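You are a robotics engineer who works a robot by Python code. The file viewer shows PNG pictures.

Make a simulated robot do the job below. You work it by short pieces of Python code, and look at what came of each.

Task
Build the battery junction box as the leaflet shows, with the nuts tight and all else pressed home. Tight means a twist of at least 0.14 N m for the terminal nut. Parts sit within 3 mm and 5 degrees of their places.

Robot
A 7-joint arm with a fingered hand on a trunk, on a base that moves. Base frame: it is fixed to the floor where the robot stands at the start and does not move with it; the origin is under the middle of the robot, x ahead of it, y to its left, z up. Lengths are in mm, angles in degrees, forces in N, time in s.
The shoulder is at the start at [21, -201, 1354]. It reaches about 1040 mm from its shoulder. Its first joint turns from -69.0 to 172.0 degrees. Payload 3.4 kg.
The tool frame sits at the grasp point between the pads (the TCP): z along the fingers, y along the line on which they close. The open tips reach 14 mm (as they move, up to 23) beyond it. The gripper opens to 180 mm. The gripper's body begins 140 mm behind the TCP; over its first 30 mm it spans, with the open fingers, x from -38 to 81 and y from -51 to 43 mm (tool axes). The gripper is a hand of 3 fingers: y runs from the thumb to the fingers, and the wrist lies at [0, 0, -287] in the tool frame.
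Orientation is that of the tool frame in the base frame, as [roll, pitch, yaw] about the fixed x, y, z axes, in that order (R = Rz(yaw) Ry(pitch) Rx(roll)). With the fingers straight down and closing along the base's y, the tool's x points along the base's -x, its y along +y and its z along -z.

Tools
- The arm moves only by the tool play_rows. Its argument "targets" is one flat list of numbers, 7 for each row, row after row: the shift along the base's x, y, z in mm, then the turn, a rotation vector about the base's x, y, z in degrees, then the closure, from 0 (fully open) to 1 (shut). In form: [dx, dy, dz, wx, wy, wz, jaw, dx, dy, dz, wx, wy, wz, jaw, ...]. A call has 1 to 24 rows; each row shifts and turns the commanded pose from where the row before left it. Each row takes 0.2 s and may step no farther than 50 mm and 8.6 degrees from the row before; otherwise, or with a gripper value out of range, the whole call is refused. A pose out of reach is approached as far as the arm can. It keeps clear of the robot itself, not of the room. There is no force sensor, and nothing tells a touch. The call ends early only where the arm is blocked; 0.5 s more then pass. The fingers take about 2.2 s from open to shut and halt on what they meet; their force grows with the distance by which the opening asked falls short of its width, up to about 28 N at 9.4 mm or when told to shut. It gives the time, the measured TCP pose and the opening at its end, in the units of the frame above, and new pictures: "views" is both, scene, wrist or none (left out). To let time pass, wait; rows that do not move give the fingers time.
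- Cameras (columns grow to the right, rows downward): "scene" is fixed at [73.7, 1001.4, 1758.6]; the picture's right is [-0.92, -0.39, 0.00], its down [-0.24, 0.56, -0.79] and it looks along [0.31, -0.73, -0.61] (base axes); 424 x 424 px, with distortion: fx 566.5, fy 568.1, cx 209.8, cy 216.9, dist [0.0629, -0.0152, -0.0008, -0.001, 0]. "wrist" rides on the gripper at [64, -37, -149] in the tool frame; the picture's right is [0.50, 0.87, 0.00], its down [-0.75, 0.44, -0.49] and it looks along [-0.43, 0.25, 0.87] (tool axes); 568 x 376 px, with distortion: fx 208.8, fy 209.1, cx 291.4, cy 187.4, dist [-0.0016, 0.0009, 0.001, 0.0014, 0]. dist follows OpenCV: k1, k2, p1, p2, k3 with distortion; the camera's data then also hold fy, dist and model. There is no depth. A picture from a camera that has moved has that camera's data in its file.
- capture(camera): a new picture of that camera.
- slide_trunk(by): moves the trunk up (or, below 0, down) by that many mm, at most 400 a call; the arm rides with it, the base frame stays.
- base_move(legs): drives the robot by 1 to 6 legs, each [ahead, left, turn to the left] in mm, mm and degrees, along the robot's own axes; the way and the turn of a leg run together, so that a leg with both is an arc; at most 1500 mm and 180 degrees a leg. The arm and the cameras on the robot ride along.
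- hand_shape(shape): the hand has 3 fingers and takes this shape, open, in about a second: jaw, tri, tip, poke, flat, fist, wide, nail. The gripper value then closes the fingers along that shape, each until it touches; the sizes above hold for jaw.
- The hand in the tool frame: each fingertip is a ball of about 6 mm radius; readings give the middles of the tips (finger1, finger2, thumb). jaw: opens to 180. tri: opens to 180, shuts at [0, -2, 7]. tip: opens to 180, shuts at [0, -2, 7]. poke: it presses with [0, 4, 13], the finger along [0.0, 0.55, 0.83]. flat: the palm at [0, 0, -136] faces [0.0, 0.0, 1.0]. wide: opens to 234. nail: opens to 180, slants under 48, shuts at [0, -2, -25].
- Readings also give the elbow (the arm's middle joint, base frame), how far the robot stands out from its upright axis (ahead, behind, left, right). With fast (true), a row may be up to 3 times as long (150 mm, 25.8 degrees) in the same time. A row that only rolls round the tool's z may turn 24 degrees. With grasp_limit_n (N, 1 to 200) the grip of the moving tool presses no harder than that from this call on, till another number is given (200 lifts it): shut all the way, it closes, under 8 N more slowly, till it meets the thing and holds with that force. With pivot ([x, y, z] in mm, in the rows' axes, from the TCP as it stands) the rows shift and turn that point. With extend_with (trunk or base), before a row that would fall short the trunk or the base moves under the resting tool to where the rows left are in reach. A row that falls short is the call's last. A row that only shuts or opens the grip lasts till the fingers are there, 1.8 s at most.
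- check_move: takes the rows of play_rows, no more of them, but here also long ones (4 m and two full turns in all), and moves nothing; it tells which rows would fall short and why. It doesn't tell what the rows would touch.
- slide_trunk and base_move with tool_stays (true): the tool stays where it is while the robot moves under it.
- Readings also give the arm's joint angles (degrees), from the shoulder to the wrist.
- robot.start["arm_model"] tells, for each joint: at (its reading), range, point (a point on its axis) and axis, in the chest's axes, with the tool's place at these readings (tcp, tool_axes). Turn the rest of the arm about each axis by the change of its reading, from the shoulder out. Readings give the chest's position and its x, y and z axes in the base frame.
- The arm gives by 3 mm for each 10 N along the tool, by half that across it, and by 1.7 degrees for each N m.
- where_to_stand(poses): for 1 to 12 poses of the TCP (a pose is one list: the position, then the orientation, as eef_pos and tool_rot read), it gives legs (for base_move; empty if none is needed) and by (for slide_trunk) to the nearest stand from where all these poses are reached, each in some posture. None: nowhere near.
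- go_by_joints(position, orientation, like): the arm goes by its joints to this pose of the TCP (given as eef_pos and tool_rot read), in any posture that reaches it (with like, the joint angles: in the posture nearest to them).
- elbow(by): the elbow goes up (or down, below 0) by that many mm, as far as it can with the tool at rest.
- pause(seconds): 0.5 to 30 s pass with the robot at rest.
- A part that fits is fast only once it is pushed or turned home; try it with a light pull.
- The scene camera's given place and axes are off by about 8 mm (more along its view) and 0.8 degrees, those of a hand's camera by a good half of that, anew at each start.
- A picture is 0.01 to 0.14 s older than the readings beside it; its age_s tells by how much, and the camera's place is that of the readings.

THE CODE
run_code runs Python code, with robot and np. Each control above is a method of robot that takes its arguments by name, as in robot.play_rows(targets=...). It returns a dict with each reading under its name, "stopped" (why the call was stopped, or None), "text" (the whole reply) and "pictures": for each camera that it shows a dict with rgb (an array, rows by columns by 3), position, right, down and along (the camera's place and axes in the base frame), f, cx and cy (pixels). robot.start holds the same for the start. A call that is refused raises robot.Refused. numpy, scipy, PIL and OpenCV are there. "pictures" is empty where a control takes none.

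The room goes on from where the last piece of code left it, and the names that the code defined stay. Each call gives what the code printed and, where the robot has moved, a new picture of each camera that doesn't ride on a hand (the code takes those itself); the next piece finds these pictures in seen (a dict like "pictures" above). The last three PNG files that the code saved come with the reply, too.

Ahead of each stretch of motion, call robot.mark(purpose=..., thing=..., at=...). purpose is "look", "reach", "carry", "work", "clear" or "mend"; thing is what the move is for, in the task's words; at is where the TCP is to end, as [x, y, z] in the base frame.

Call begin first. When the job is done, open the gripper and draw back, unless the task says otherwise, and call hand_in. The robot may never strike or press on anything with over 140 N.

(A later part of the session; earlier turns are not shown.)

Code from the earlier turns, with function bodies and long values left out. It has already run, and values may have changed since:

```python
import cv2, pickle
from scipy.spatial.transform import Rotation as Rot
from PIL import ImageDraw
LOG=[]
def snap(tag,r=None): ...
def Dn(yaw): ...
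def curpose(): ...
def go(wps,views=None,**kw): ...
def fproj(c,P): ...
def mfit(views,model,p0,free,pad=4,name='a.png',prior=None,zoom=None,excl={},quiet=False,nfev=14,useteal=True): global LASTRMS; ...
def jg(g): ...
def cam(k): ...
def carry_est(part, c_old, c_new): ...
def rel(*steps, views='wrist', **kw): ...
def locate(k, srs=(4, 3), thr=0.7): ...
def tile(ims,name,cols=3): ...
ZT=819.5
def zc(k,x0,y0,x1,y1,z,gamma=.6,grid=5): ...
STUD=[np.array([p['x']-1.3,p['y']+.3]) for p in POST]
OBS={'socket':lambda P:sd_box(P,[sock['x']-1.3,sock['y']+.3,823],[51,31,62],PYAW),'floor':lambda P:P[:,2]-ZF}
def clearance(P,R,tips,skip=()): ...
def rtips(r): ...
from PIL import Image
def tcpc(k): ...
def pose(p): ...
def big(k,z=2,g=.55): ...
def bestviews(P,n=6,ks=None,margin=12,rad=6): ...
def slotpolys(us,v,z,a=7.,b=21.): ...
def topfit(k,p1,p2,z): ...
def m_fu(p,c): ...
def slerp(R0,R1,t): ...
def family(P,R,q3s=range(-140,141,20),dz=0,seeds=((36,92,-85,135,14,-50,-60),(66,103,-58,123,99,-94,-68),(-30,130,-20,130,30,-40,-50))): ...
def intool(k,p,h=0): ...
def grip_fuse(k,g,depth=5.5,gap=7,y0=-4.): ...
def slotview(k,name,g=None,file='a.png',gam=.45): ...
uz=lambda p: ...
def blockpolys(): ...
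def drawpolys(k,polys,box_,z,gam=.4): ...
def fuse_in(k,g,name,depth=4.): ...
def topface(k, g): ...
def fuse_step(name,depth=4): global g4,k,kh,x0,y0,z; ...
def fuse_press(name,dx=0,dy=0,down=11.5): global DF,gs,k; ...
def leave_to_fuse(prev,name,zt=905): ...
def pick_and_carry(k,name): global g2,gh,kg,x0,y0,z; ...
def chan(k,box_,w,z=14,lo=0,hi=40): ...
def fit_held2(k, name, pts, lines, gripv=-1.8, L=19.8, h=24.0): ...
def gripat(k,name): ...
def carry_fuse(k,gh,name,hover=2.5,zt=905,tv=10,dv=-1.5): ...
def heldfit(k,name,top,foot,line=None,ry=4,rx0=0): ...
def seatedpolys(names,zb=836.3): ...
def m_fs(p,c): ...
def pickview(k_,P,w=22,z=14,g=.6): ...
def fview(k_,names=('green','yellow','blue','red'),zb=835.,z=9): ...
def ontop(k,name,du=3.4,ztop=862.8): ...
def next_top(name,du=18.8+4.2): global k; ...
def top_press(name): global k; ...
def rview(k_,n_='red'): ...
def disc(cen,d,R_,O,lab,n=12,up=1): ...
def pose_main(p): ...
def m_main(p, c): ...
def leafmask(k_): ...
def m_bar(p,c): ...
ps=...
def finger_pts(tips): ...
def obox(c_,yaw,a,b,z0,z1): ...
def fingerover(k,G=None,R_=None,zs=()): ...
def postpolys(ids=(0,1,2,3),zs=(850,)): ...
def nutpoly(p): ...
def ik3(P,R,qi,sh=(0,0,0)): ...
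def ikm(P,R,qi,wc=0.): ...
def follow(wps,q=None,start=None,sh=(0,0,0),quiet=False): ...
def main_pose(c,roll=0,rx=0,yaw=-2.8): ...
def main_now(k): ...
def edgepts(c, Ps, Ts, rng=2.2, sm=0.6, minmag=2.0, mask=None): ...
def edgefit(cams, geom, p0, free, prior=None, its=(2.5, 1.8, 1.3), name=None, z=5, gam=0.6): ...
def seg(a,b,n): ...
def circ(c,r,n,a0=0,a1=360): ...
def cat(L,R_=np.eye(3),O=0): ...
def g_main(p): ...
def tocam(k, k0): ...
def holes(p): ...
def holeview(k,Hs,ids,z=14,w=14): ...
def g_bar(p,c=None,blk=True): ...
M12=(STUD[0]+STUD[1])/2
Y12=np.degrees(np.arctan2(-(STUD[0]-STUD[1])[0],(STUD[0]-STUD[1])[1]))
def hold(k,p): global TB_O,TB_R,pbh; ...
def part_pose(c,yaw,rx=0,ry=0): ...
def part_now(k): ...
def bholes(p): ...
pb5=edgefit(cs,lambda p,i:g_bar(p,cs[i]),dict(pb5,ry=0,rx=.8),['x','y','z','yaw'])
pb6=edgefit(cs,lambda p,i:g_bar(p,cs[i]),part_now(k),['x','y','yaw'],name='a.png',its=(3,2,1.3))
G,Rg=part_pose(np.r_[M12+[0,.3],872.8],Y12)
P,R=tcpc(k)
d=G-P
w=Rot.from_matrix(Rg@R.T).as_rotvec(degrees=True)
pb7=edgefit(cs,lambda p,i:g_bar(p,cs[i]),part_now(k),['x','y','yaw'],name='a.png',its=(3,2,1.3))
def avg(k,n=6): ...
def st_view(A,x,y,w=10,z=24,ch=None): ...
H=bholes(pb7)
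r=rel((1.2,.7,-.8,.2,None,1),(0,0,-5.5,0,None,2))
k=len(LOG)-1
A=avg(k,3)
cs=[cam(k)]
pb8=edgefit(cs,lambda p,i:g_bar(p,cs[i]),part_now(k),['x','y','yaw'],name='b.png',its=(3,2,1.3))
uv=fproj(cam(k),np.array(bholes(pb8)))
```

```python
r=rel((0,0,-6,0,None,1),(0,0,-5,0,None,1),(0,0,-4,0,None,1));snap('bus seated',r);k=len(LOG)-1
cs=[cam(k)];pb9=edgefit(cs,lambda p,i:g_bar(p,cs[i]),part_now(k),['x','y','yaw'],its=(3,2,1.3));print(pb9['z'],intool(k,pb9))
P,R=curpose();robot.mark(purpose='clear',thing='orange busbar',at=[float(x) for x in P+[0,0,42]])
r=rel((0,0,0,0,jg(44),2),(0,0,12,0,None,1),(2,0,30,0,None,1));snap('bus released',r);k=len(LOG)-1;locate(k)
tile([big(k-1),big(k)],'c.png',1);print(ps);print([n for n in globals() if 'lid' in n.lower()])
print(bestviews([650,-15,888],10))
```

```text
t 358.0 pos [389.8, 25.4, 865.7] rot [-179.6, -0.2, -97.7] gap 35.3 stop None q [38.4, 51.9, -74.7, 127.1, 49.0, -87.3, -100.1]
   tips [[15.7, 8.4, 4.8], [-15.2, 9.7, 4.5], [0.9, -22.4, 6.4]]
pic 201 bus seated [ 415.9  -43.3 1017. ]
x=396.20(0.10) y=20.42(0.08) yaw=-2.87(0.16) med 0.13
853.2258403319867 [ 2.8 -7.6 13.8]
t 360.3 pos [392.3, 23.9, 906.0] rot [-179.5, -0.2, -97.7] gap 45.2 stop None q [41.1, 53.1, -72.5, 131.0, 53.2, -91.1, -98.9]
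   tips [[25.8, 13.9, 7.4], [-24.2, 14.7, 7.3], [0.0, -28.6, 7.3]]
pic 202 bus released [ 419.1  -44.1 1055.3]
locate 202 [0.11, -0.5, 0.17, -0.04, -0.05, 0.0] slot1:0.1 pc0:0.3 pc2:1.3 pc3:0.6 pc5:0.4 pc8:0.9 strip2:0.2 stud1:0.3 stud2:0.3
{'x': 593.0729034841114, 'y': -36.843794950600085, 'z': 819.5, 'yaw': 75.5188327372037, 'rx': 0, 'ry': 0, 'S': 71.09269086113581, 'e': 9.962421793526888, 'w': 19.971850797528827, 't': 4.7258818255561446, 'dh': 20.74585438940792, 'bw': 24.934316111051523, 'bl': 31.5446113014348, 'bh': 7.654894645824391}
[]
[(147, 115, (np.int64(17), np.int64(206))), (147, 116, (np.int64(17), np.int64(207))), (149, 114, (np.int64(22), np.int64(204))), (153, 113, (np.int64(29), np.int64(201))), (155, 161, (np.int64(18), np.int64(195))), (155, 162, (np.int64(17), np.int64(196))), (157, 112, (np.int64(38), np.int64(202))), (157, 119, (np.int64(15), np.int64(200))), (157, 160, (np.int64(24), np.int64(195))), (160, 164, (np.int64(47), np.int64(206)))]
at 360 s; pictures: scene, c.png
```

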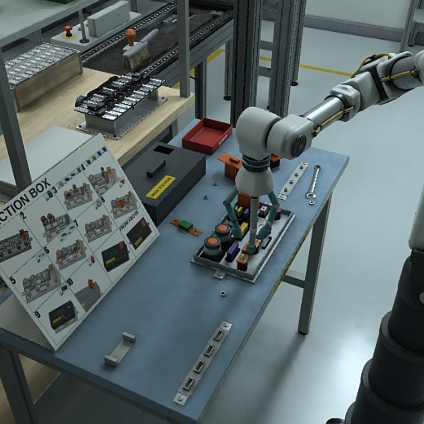

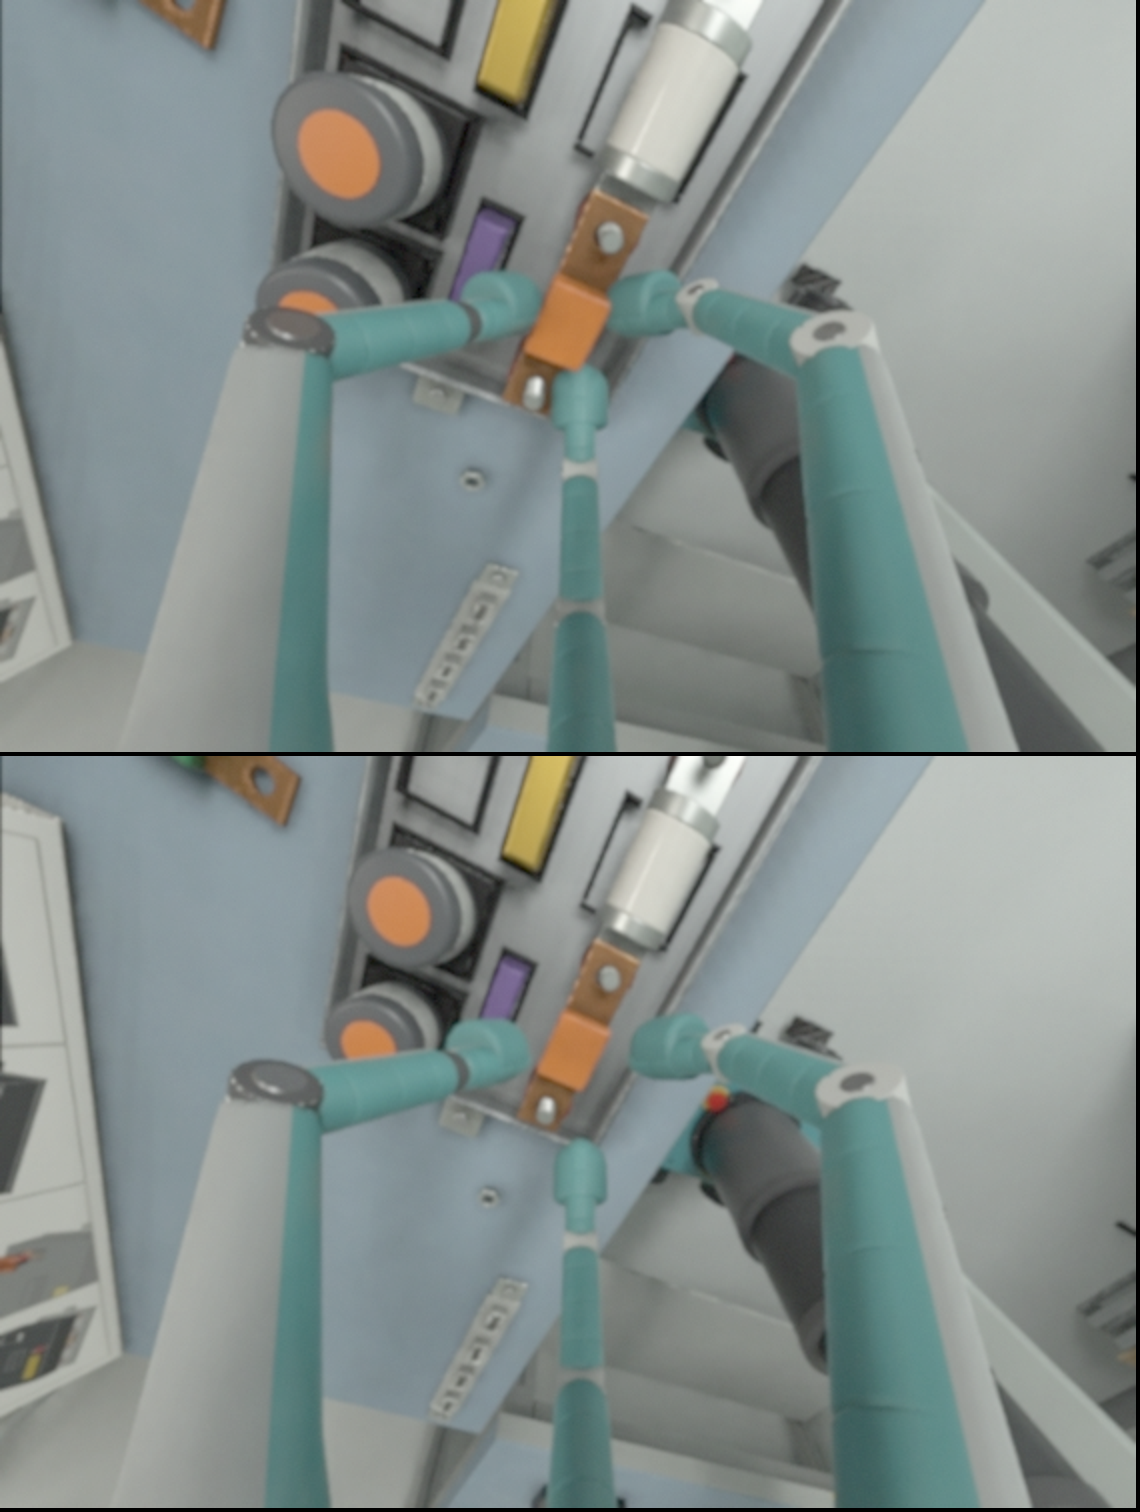

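```python
pts=[[650,-15,888],[650,-15,820],[650,-290,888],[650,-290,820],[810,-290,888],[810,-15,888]]
sc=[]
for j in range(len(LOG)):
    c=cam(j);d=np.array(pts,float)-c['position'];uv=fproj(c,np.array(pts,float));ok=(d@c['along']>30)&(uv[:,0]>5)&(uv[:,0]<563)&(uv[:,1]>5)&(uv[:,1]<371)
    sc.append((ok.sum(),j))
print(sorted(sc,reverse=True)[:40])
tile([big(j,1,.45) for j in (189,193,190,10,11,12,13,14,15)],'a.png',3)
```

```text
[(np.int64(6), 90), (np.int64(6), 89), (np.int64(6), 88), (np.int64(6), 36), (np.int64(6), 4), (np.int64(6), 3), (np.int64(6), 2), (np.int64(6), 1), (np.int64(6), 0), (np.int64(5), 86), (np.int64(5), 84), (np.int64(5), 83), (np.int64(5), 81), (np.int64(5), 40), (np.int64(5), 15), (np.int64(4), 96), (np.int64(4), 95), (np.int64(4), 93), (np.int64(4), 92), (np.int64(4), 91), (np.int64(4), 87), (np.int64(4), 82), (np.int64(3), 108), (np.int64(3), 107), (np.int64(3), 106), (np.int64(3), 105), (np.int64(3), 104), (np.int64(3), 103), (np.int64(3), 94), (np.int64(3), 85), (np.int64(3), 78), (np.int64(3), 77), (np.int64(3), 76), (np.int64(3), 74), (np.int64(3), 67), (np.int64(3), 66), (np.int64(3), 65), (np.int64(3), 64), (np.int64(3), 63), (np.int64(3), 62)]
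at 360 s; pictures: a.png
```

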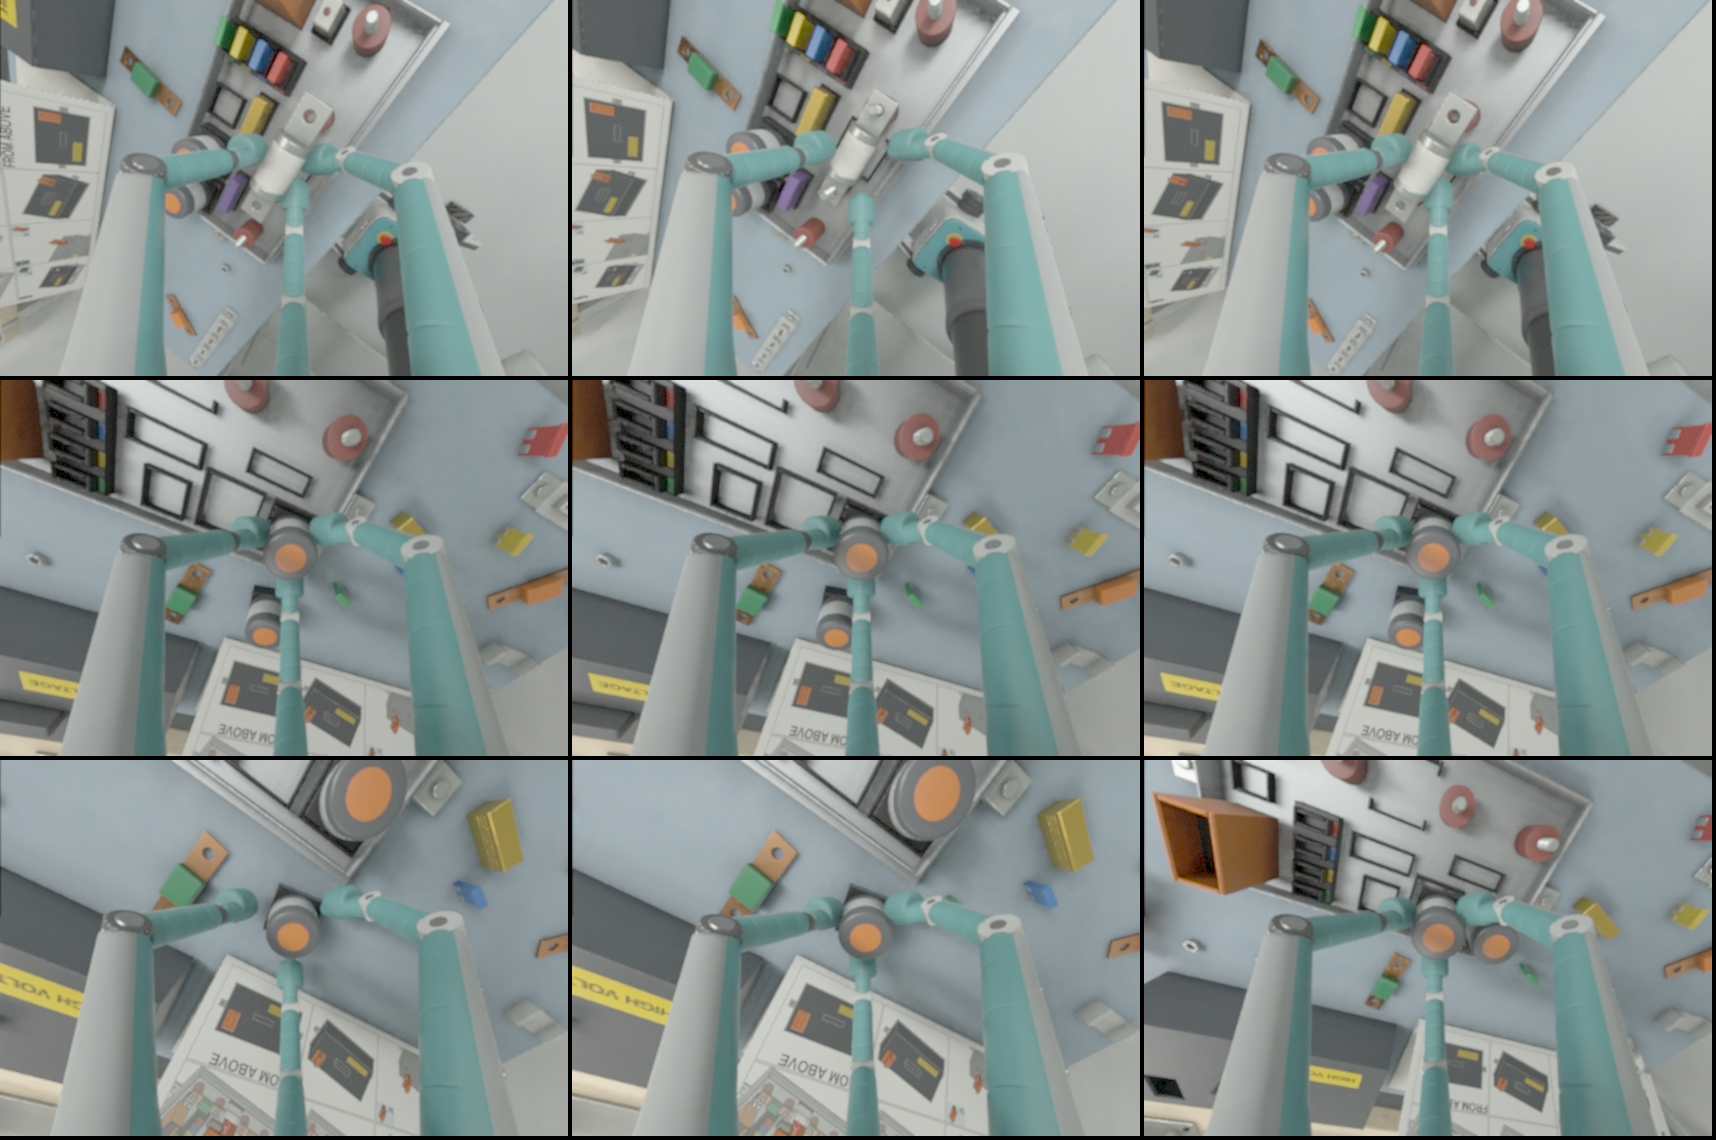

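```python
lid=dict(x=732,y=-155,z=819.5,yaw=0,rx=0,ry=0,a=160,b=288,h=68)
def lidpolys(p):
    R_,O=pose(p);a,b,h=p['a']/2,p['b']/2,p['h'];C=np.array([[-a,-b],[a,-b],[a,b],[-a,b],[-a,-b]]);out=[]
    def dens(V): return np.concatenate([np.linspace(V[i],V[i+1],12) for i in range(len(V)-1)])@R_.T+O
    for z in (0,h): out.append(dens(np.c_[C,np.full(5,z)]))
    for c in C[:4]: out.append(dens(np.array([[*c,0],[*c,h]])))
    return out
def drawp(k,polys,bx,z,gam=.45):
    c=cam(k);x0,y0,x1,y1=bx;I=zc(c,x0,y0,x1,y1,z,gam,0);d=ImageDraw.Draw(I)
    for V in polys:
        V=np.array(V);D=V-c['position'];zz=D@c['along'];ok=(zz>20)&(np.linalg.norm(D,axis=1)<2.2*zz)
        if ok.sum()>1: d.line([tuple(w) for w in (fproj(c,V[ok])-[x0-.5,y0-.5])*z],fill=(255,0,0))
    d.text((3,3),str(k),fill=(255,255,255));return I
tile([drawp('S',lidpolys(lid),(100,120,230,240),6),drawp(90,lidpolys(lid),(0,0,430,376),2),drawp(15,lidpolys(lid),(0,130,320,376),3),drawp(36,lidpolys(lid),(0,0,480,376),2)],'a.png',2)
```

```text
at 360 s; pictures: a.png
```

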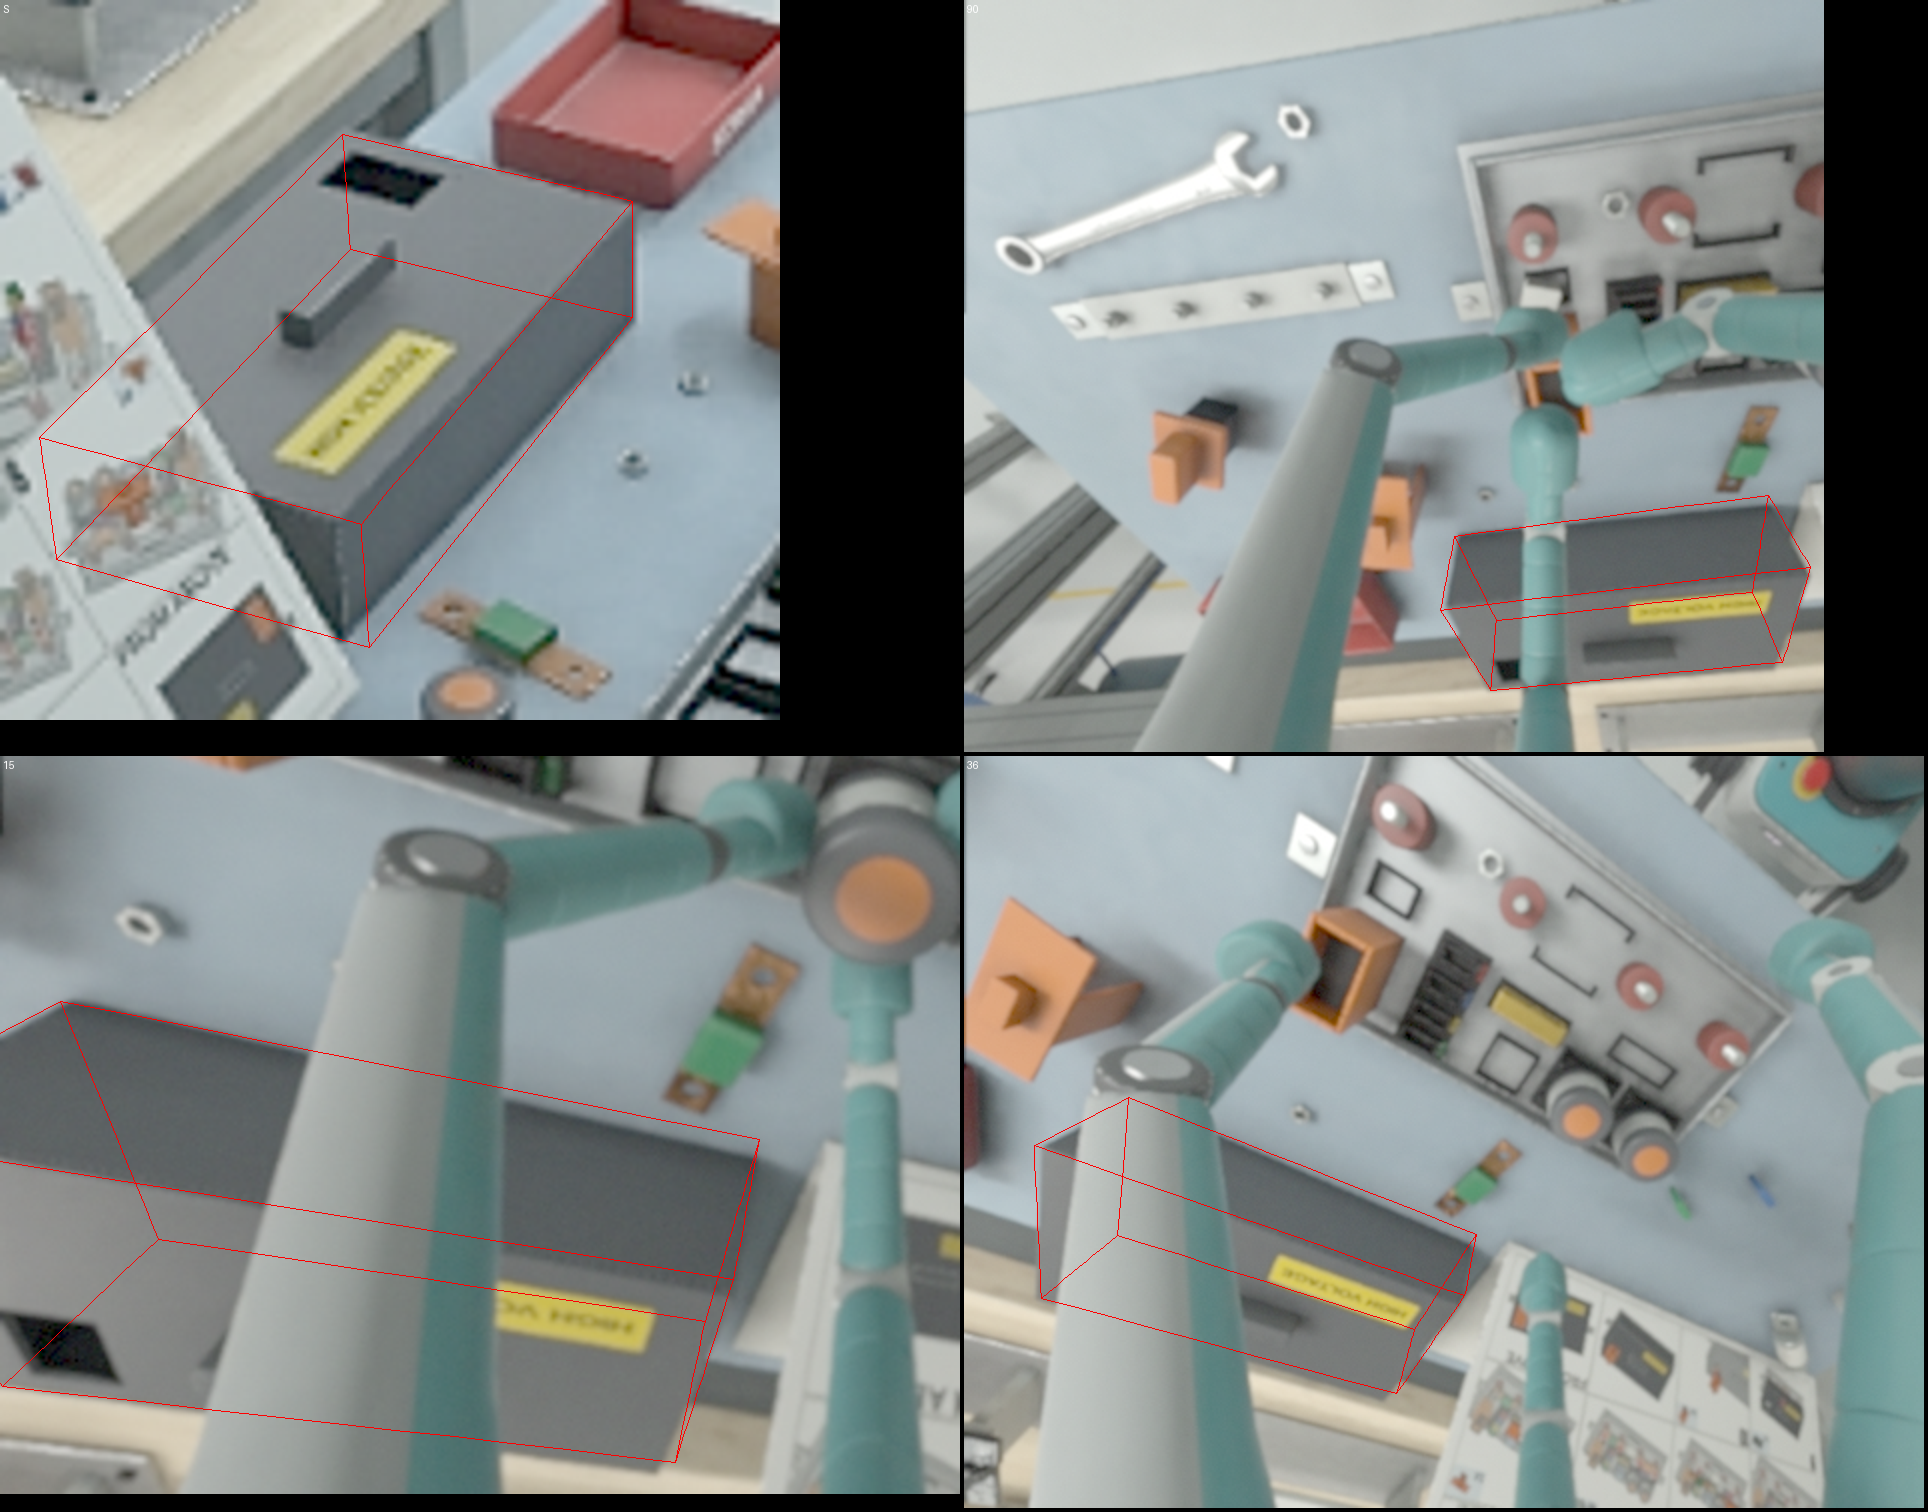

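```python
def g_lid(p,c):
    R_,O=pose(p);a,b,h=p['a']/2,p['b']/2,p['h']
    L=[seg((-a,-b+4,0),(-a,b-4,0),40),seg((-a,-b+4,h),(-a,b-4,h),40),seg((a,-b+4,h),(a,b-4,h),30),seg((-a+4,-b,h),(a-4,-b,h),20),seg((-a+4,b,h),(a-4,b,h),20),seg((-a,-b,4),(-a,-b,h-4),10),seg((-a,b,4),(-a,b,h-4),10)]
    return cat(L,R_,O)
cs=[cam(j) for j in ('S',90,15,36,4,2,0,84,40)]
lid=edgefit(cs,lambda p,i:g_lid(p,cs[i]),dict(lid,x=737,yaw=-2.3,h=69),['x','y','yaw','a','b','h'],its=(4,3,2,1.5,1.5))
tile([drawp('S',lidpolys(lid),(100,120,230,240),6),drawp(90,lidpolys(lid),(215,225,440,360),4),drawp(15,lidpolys(lid),(0,190,290,376),3),drawp(189,lidpolys(lid),(0,0,170,130),5)],'a.png',2)
def boxd(p,a,b,z0,z1):
    R_,O=pose(p)
    def f(W):
        L=(W-O)@R_;q=np.abs(L-[0,0,(z0+z1)/2])-[a/2,b/2,(z1-z0)/2];return np.linalg.norm(np.maximum(q,0),axis=1)+np.minimum(q.max(1),0)
    return f
OBS['lid']=boxd(lid,lid['a'],lid['b'],0,lid['h'])
cs=[cam(j) for j in (189,193,13,15,12)];ps2=edgefit(cs,lambda p,i:g_bar(p,cs[i]),dict(pb5,x=593,y=-36.8,z=820,yaw=75.5,rx=0,ry=0),['x','y','z','yaw','w','e'],name='b.png',z=5,its=(3,2,1.3))
Rs=Dn(90+ps2['yaw']);Gs=np.array([ps2['x'],ps2['y'],834.3])-Rs@[0,-6.5,0];print(Gs,clearance(Gs,Rs,rtips(28.5)))
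F=finger_pts(rtips(28.5));W=F[:,:3]@Rs.T+Gs;lx=632.5+(W[:,1]-16)*.0658+.577*(W[:,2]-ZT);print('leaflet',((lx-W[:,0])*.866-F[:,3]).min())
follow([('mid',[500,-10,912],Dn(215)),('hov',Gs+[0,0,32],Rs),('pick',Gs,Rs),('p34',[383,-135,895],Dn(267))])
```

```text
x=739.40(0.16) y=-155.64(0.09) yaw=-3.06(0.04) a=165.65(0.25) b=286.20(0.19) h=67.60(0.09) med 0.11
x=592.94(0.14) y=-36.89(0.06) z=820.08(0.13) yaw=75.80(0.09) w=21.67(0.11) e=12.02(0.09) med 0.14
[594.5 -30.6 834.3] [('floor', np.float64(-5.2)), ('lid', np.float64(6.237282620394582)), ('wF', np.float64(45.82517760922419))]
leaflet 0.7886763417301248
  mid          [ 43.  47. -62. 112.  59. -92. -68.] err 0.0
  hov          [ 44.  35. -57.  87.  54. -90. -35.] err 0.0
  pick         [ 43.  34. -58.  83.  53. -86. -36.] err 0.0
  p34          [  35.   74.  -67.  127.   60.  -74. -123.] err 0.0
at 360 s; pictures: a.png, b.png
```

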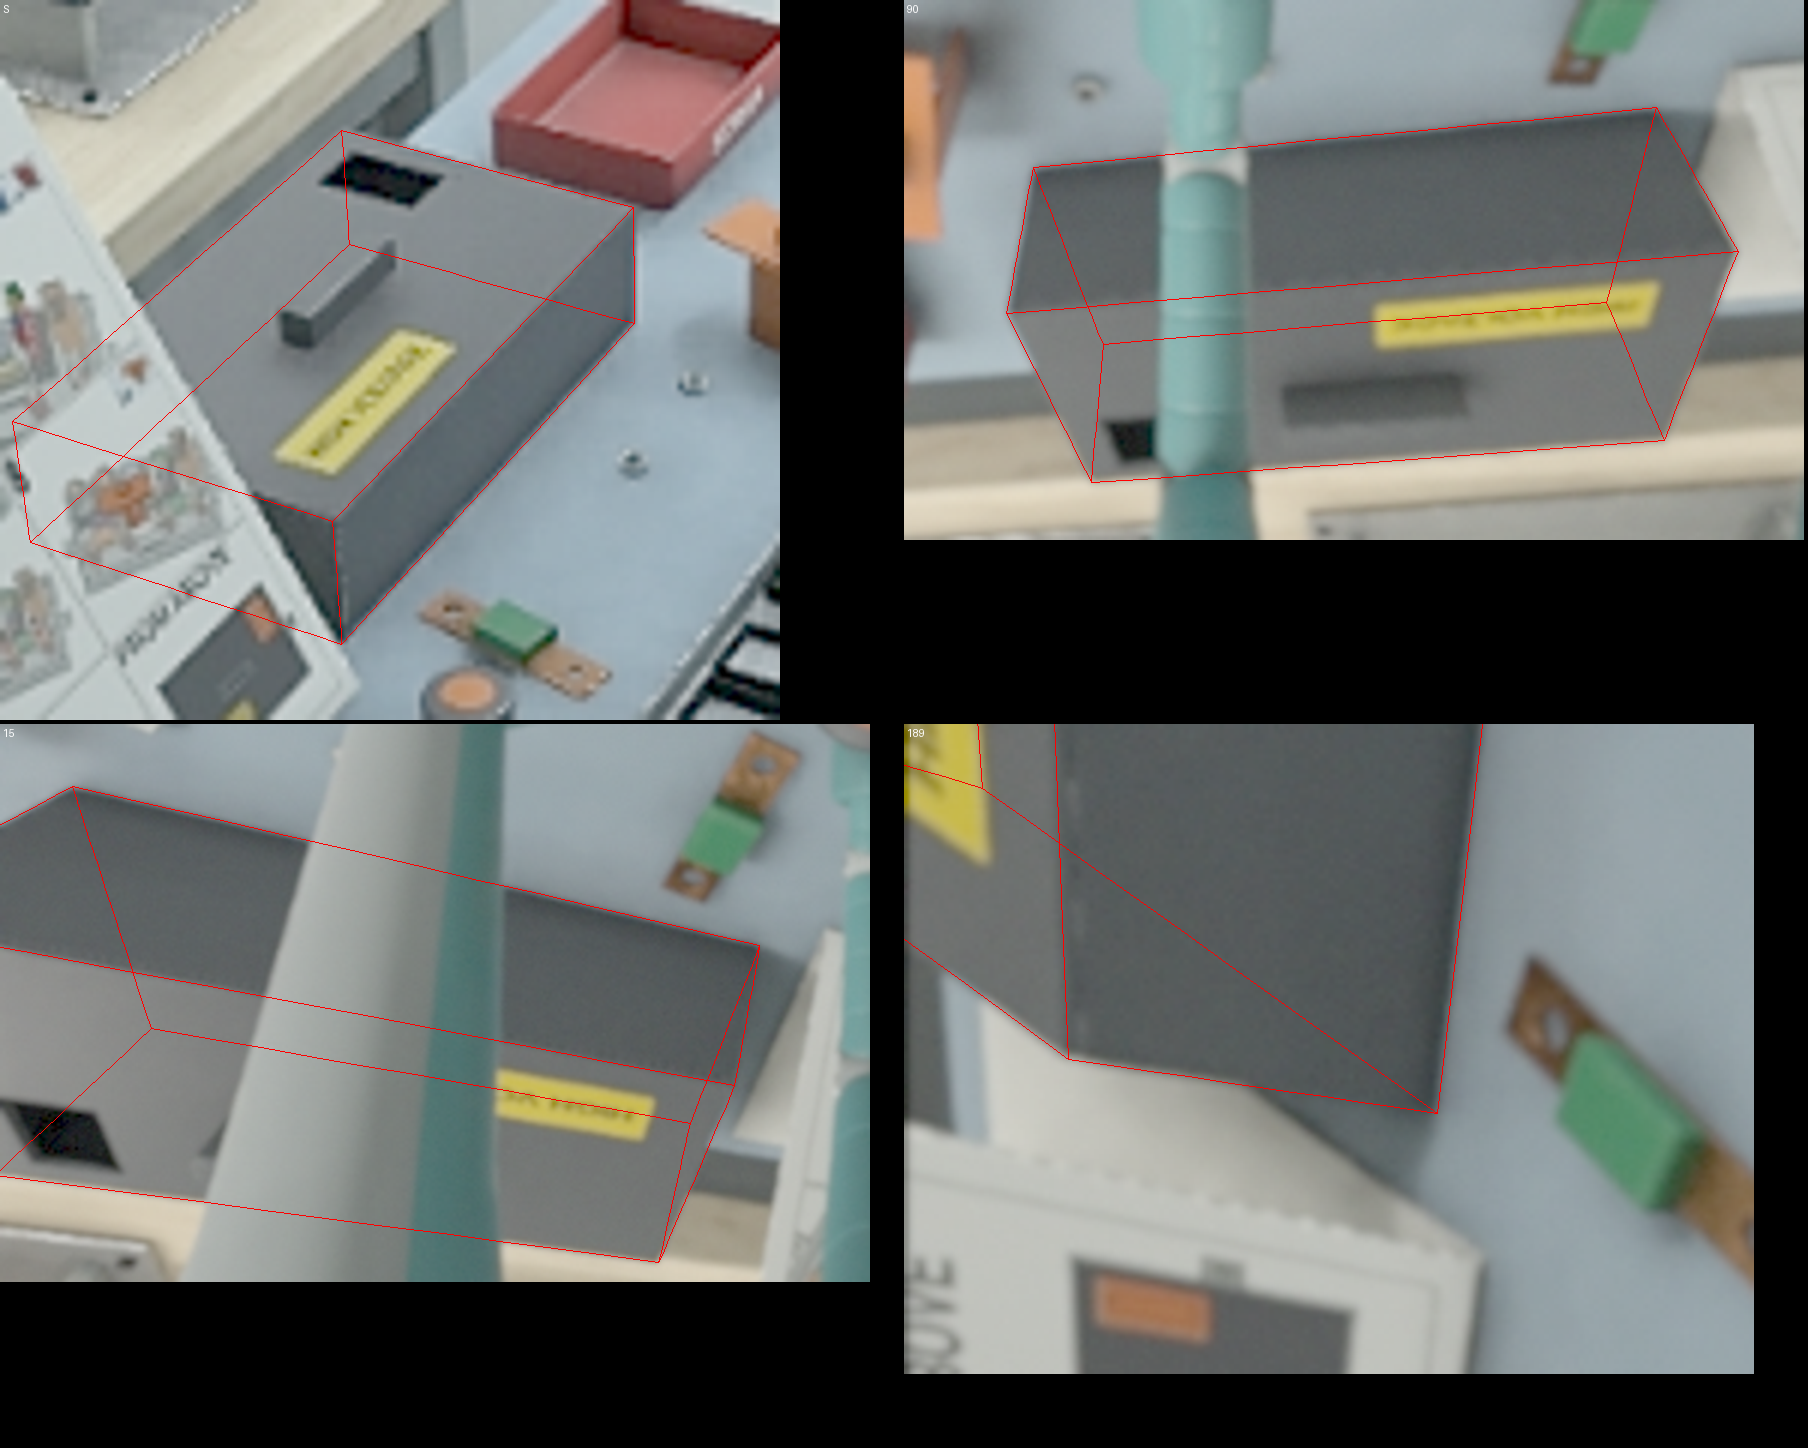

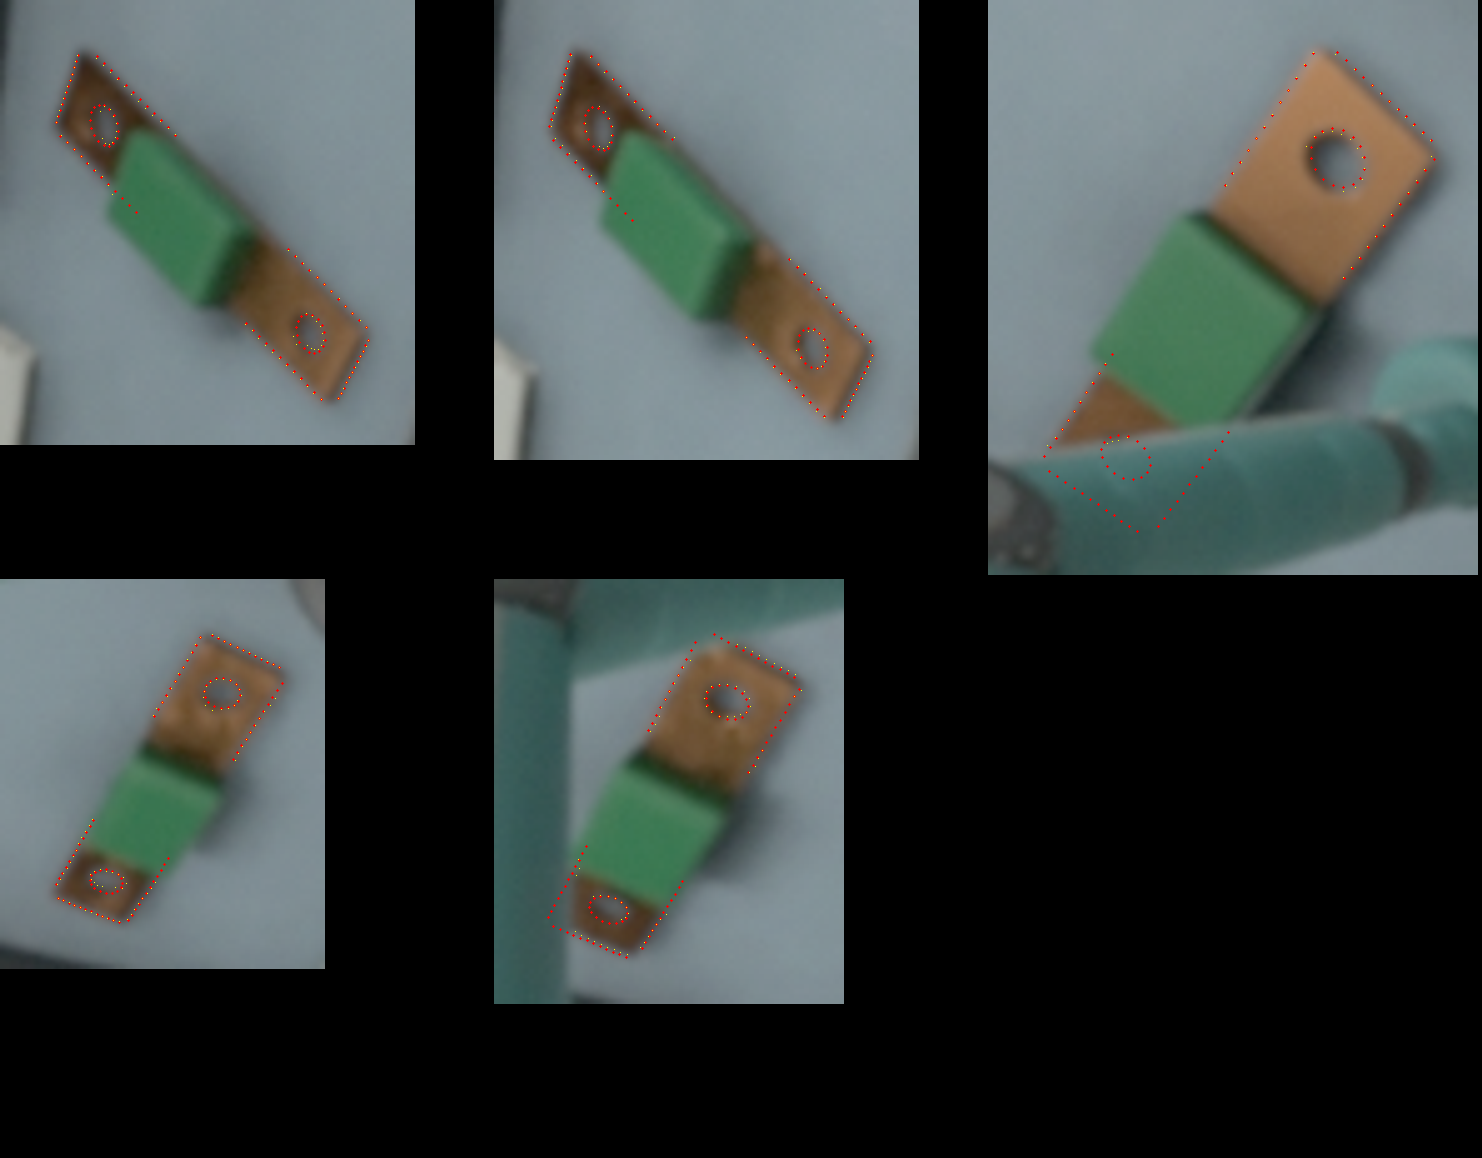

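```python
robot.mark(purpose='reach',thing='green shunt',at=[float(x) for x in Gs])
P,R=curpose()
r=go([([480,-8,914],Dn(215),None,45),([570,-28,900],Dn(172),None,45),(Gs+[-2,0,32],Rs,None,45)],views='wrist');snap('shunt hover',r);k=len(LOG)-1;big(k).save('c.png');locate(k)
cs=[cam(k)];ps3=edgefit(cs,lambda p,i:g_bar(p,cs[i]),ps2,['x','y','yaw'],name='a.png',its=(4,2.5,1.3))
ps4=mfit([cam(k)],m_bar,dict(ps3,bh=8,bl=31,bw=22),['bh','bl','bw'],name='b.png',zoom=4)
```

```text
t 363.5 pos [591.4, -30.9, 864.7] rot [179.7, -0.4, 165.6] gap 44.7 stop None q [44.2, 35.4, -57.0, 87.9, 54.5, -90.6, -33.9]
   tips [[25.8, 13.9, 7.4], [-24.2, 14.7, 7.3], [0.0, -28.6, 7.3]]
pic 203 shunt hover [ 521.   -51.9 1014.9]
locate 203 [-0.38, 0.45, 0.85, -0.05, -0.02, 0.07] hole1:0.1 hole2:0.7 nut2:0.3 lf0:0.1
x=593.45(0.09) y=-36.53(0.09) yaw=74.62(0.16) med 0.17
bh=11.28(0.70) bl=31.77(0.46) bw=27.16(0.39) rms 7.04
at 364 s; pictures: scene, c.png, a.png, b.png
```

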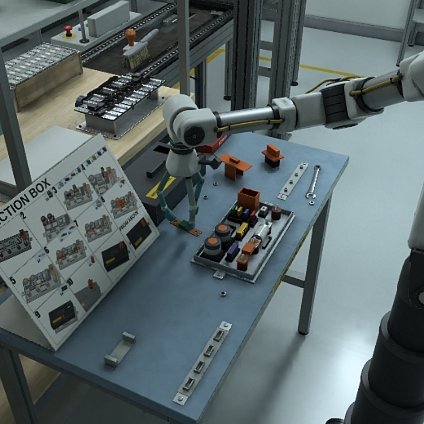

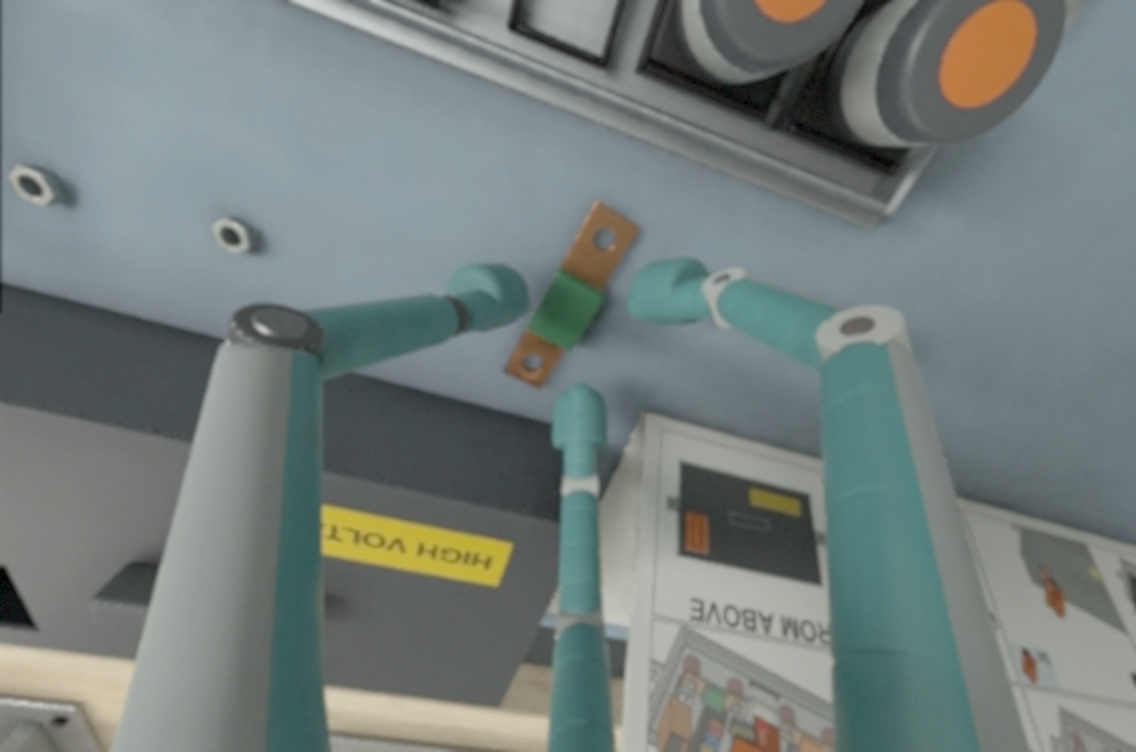

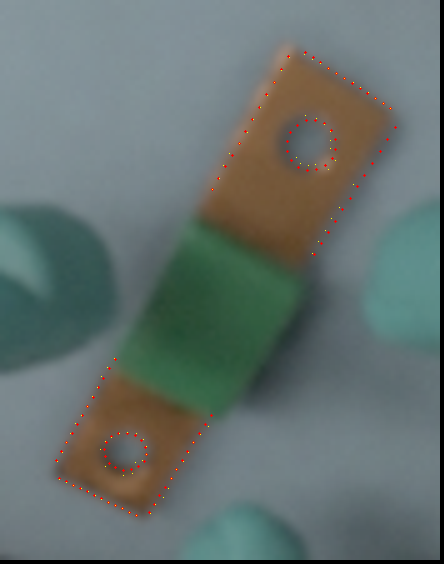

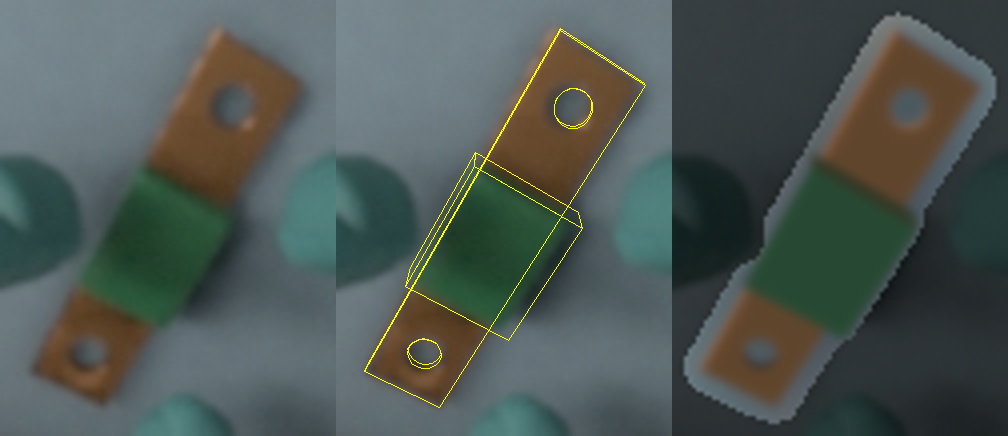

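```python
Rg=Dn(165.6);G=np.array([593.2,-36.8,834.3])-Rg@[0,-6.5,0];P,R=tcpc(k);d=G-P;w=Rot.from_matrix(Rg@R.T).as_rotvec(degrees=True);print(P,d,w)
r=rel((d[0],d[1],d[2]+12,w,jg(44)),(0,0,-12,0,None));snap('shunt down',r);k=len(LOG)-1
cs=[cam(k)];ps3=edgefit(cs,lambda p,i:g_bar(p,cs[i]),ps2,['x','y','z','yaw'],name='a.png',its=(4,2.5,1.3));io=intool(k,ps3);print(io)
if abs(io[0])<1.5 and abs(io[1]+6.5)<1.8:
    r=rel((0,0,0,0,jg(34),1),(0,0,0,0,jg(22),1),grasp_limit_n=8);snap('shunt grip',r);k=len(LOG)-1
    cs=[cam(k)];ps4=edgefit(cs,lambda p,i:g_bar(p,cs[i]),ps3,['x','y','z','yaw'],name='b.png',its=(5,4,2.5,1.3));print(intool(k,ps4))
big(k).save('c.png')
```

```text
[592.2 -31.2 864.6] [  2.6   0.7 -30.3] [-0.4 -0.3  0.1]
t 364.5 pos [594.7, -28.6, 833.9] rot [-179.8, -0.2, 165.5] gap 44.7 stop None q [43.4, 33.5, -58.4, 83.8, 52.5, -87.7, -35.0]
   tips [[25.8, 13.9, 7.4], [-24.2, 14.7, 7.3], [0.0, -28.6, 7.3]]
pic 204 shunt down [524.3 -48.5 984.8]
x=593.04(0.12) y=-37.03(0.10) z=820.29(0.29) yaw=75.68(0.15) med 0.13
[-0.4 -7.9 14.6]
t 365.9 pos [594.6, -28.9, 833.7] rot [-179.8, -0.2, 165.5] gap 31.9 stop None q [43.4, 33.5, -58.4, 83.8, 52.5, -87.6, -35.0]
   tips [[15.1, 9.3, 6.3], [-14.1, 8.7, 5.0], [0.4, -22.6, 7.0]]
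pic 205 shunt grip [524.1 -48.8 984.6]
x=595.74(0.13) y=-36.73(0.09) z=820.63(0.32) yaw=67.98(0.14) med 0.13
[-3.1 -6.6 14.1]
at 366 s; pictures: scene, a.png, b.png, c.png
```

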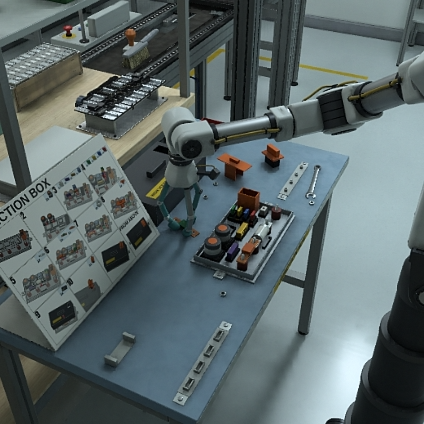

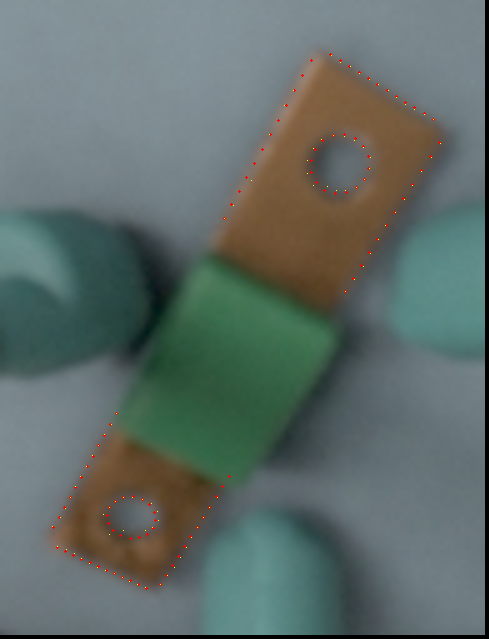

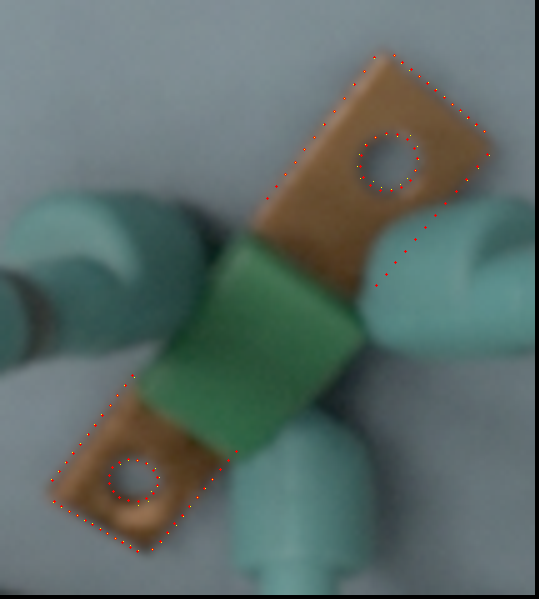

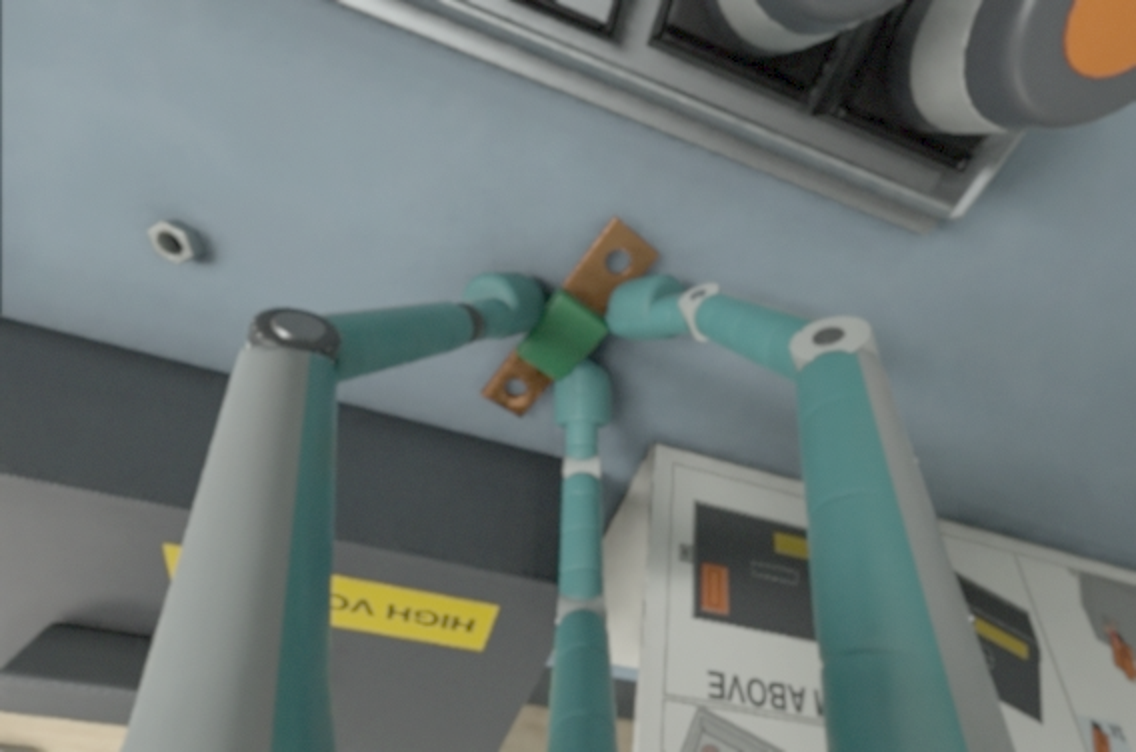

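```python
M34=(STUD[2]+STUD[3])/2;Y34=np.degrees(np.arctan2(-(STUD[2]-STUD[3])[0],(STUD[2]-STUD[3])[1]));print(M34,Y34)
robot.mark(purpose='carry',thing='green shunt',at=[float(M34[0]),float(M34[1]),866.])
k0=k;r=rel((0,0,8,0,None,1),(-3,-1,26,0,None,1));snap('shunt lift',r);k=len(LOG)-1
cs=[cam(k)];ps5=edgefit(cs,lambda p,i:g_bar(p,cs[i]),carry_est(ps4,cam(k0),cam(k)),['x','y','z','yaw','rx'],name='b.png',its=(4,2.5,1.3),prior={'rx':(0,1.5)});io=intool(k,ps5);print(io)
tile([zc(j,235,80,345,225,5,.7,0) for j in (k0,k)],'a.png')
```

```text
[ 388.7 -135.1] -2.6368322834964397
t 367.1 pos [591.4, -31.1, 869.6] rot [-179.8, -0.2, 165.5] gap 31.2 stop None q [44.4, 35.4, -56.9, 88.6, 54.1, -91.6, -33.4]
   tips [[15.4, 8.6, 5.2], [-13.3, 8.1, 6.2], [-0.2, -24.0, 7.0]]
pic 206 shunt lift [ 520.8  -51.3 1018.7]
x=593.69(0.22) y=-39.00(0.16) z=849.06(0.88) yaw=67.41(0.31) rx=-3.77(1.19) med 0.18
[-4.2 -6.1 19.7]
at 367 s; pictures: scene, b.png, a.png
```

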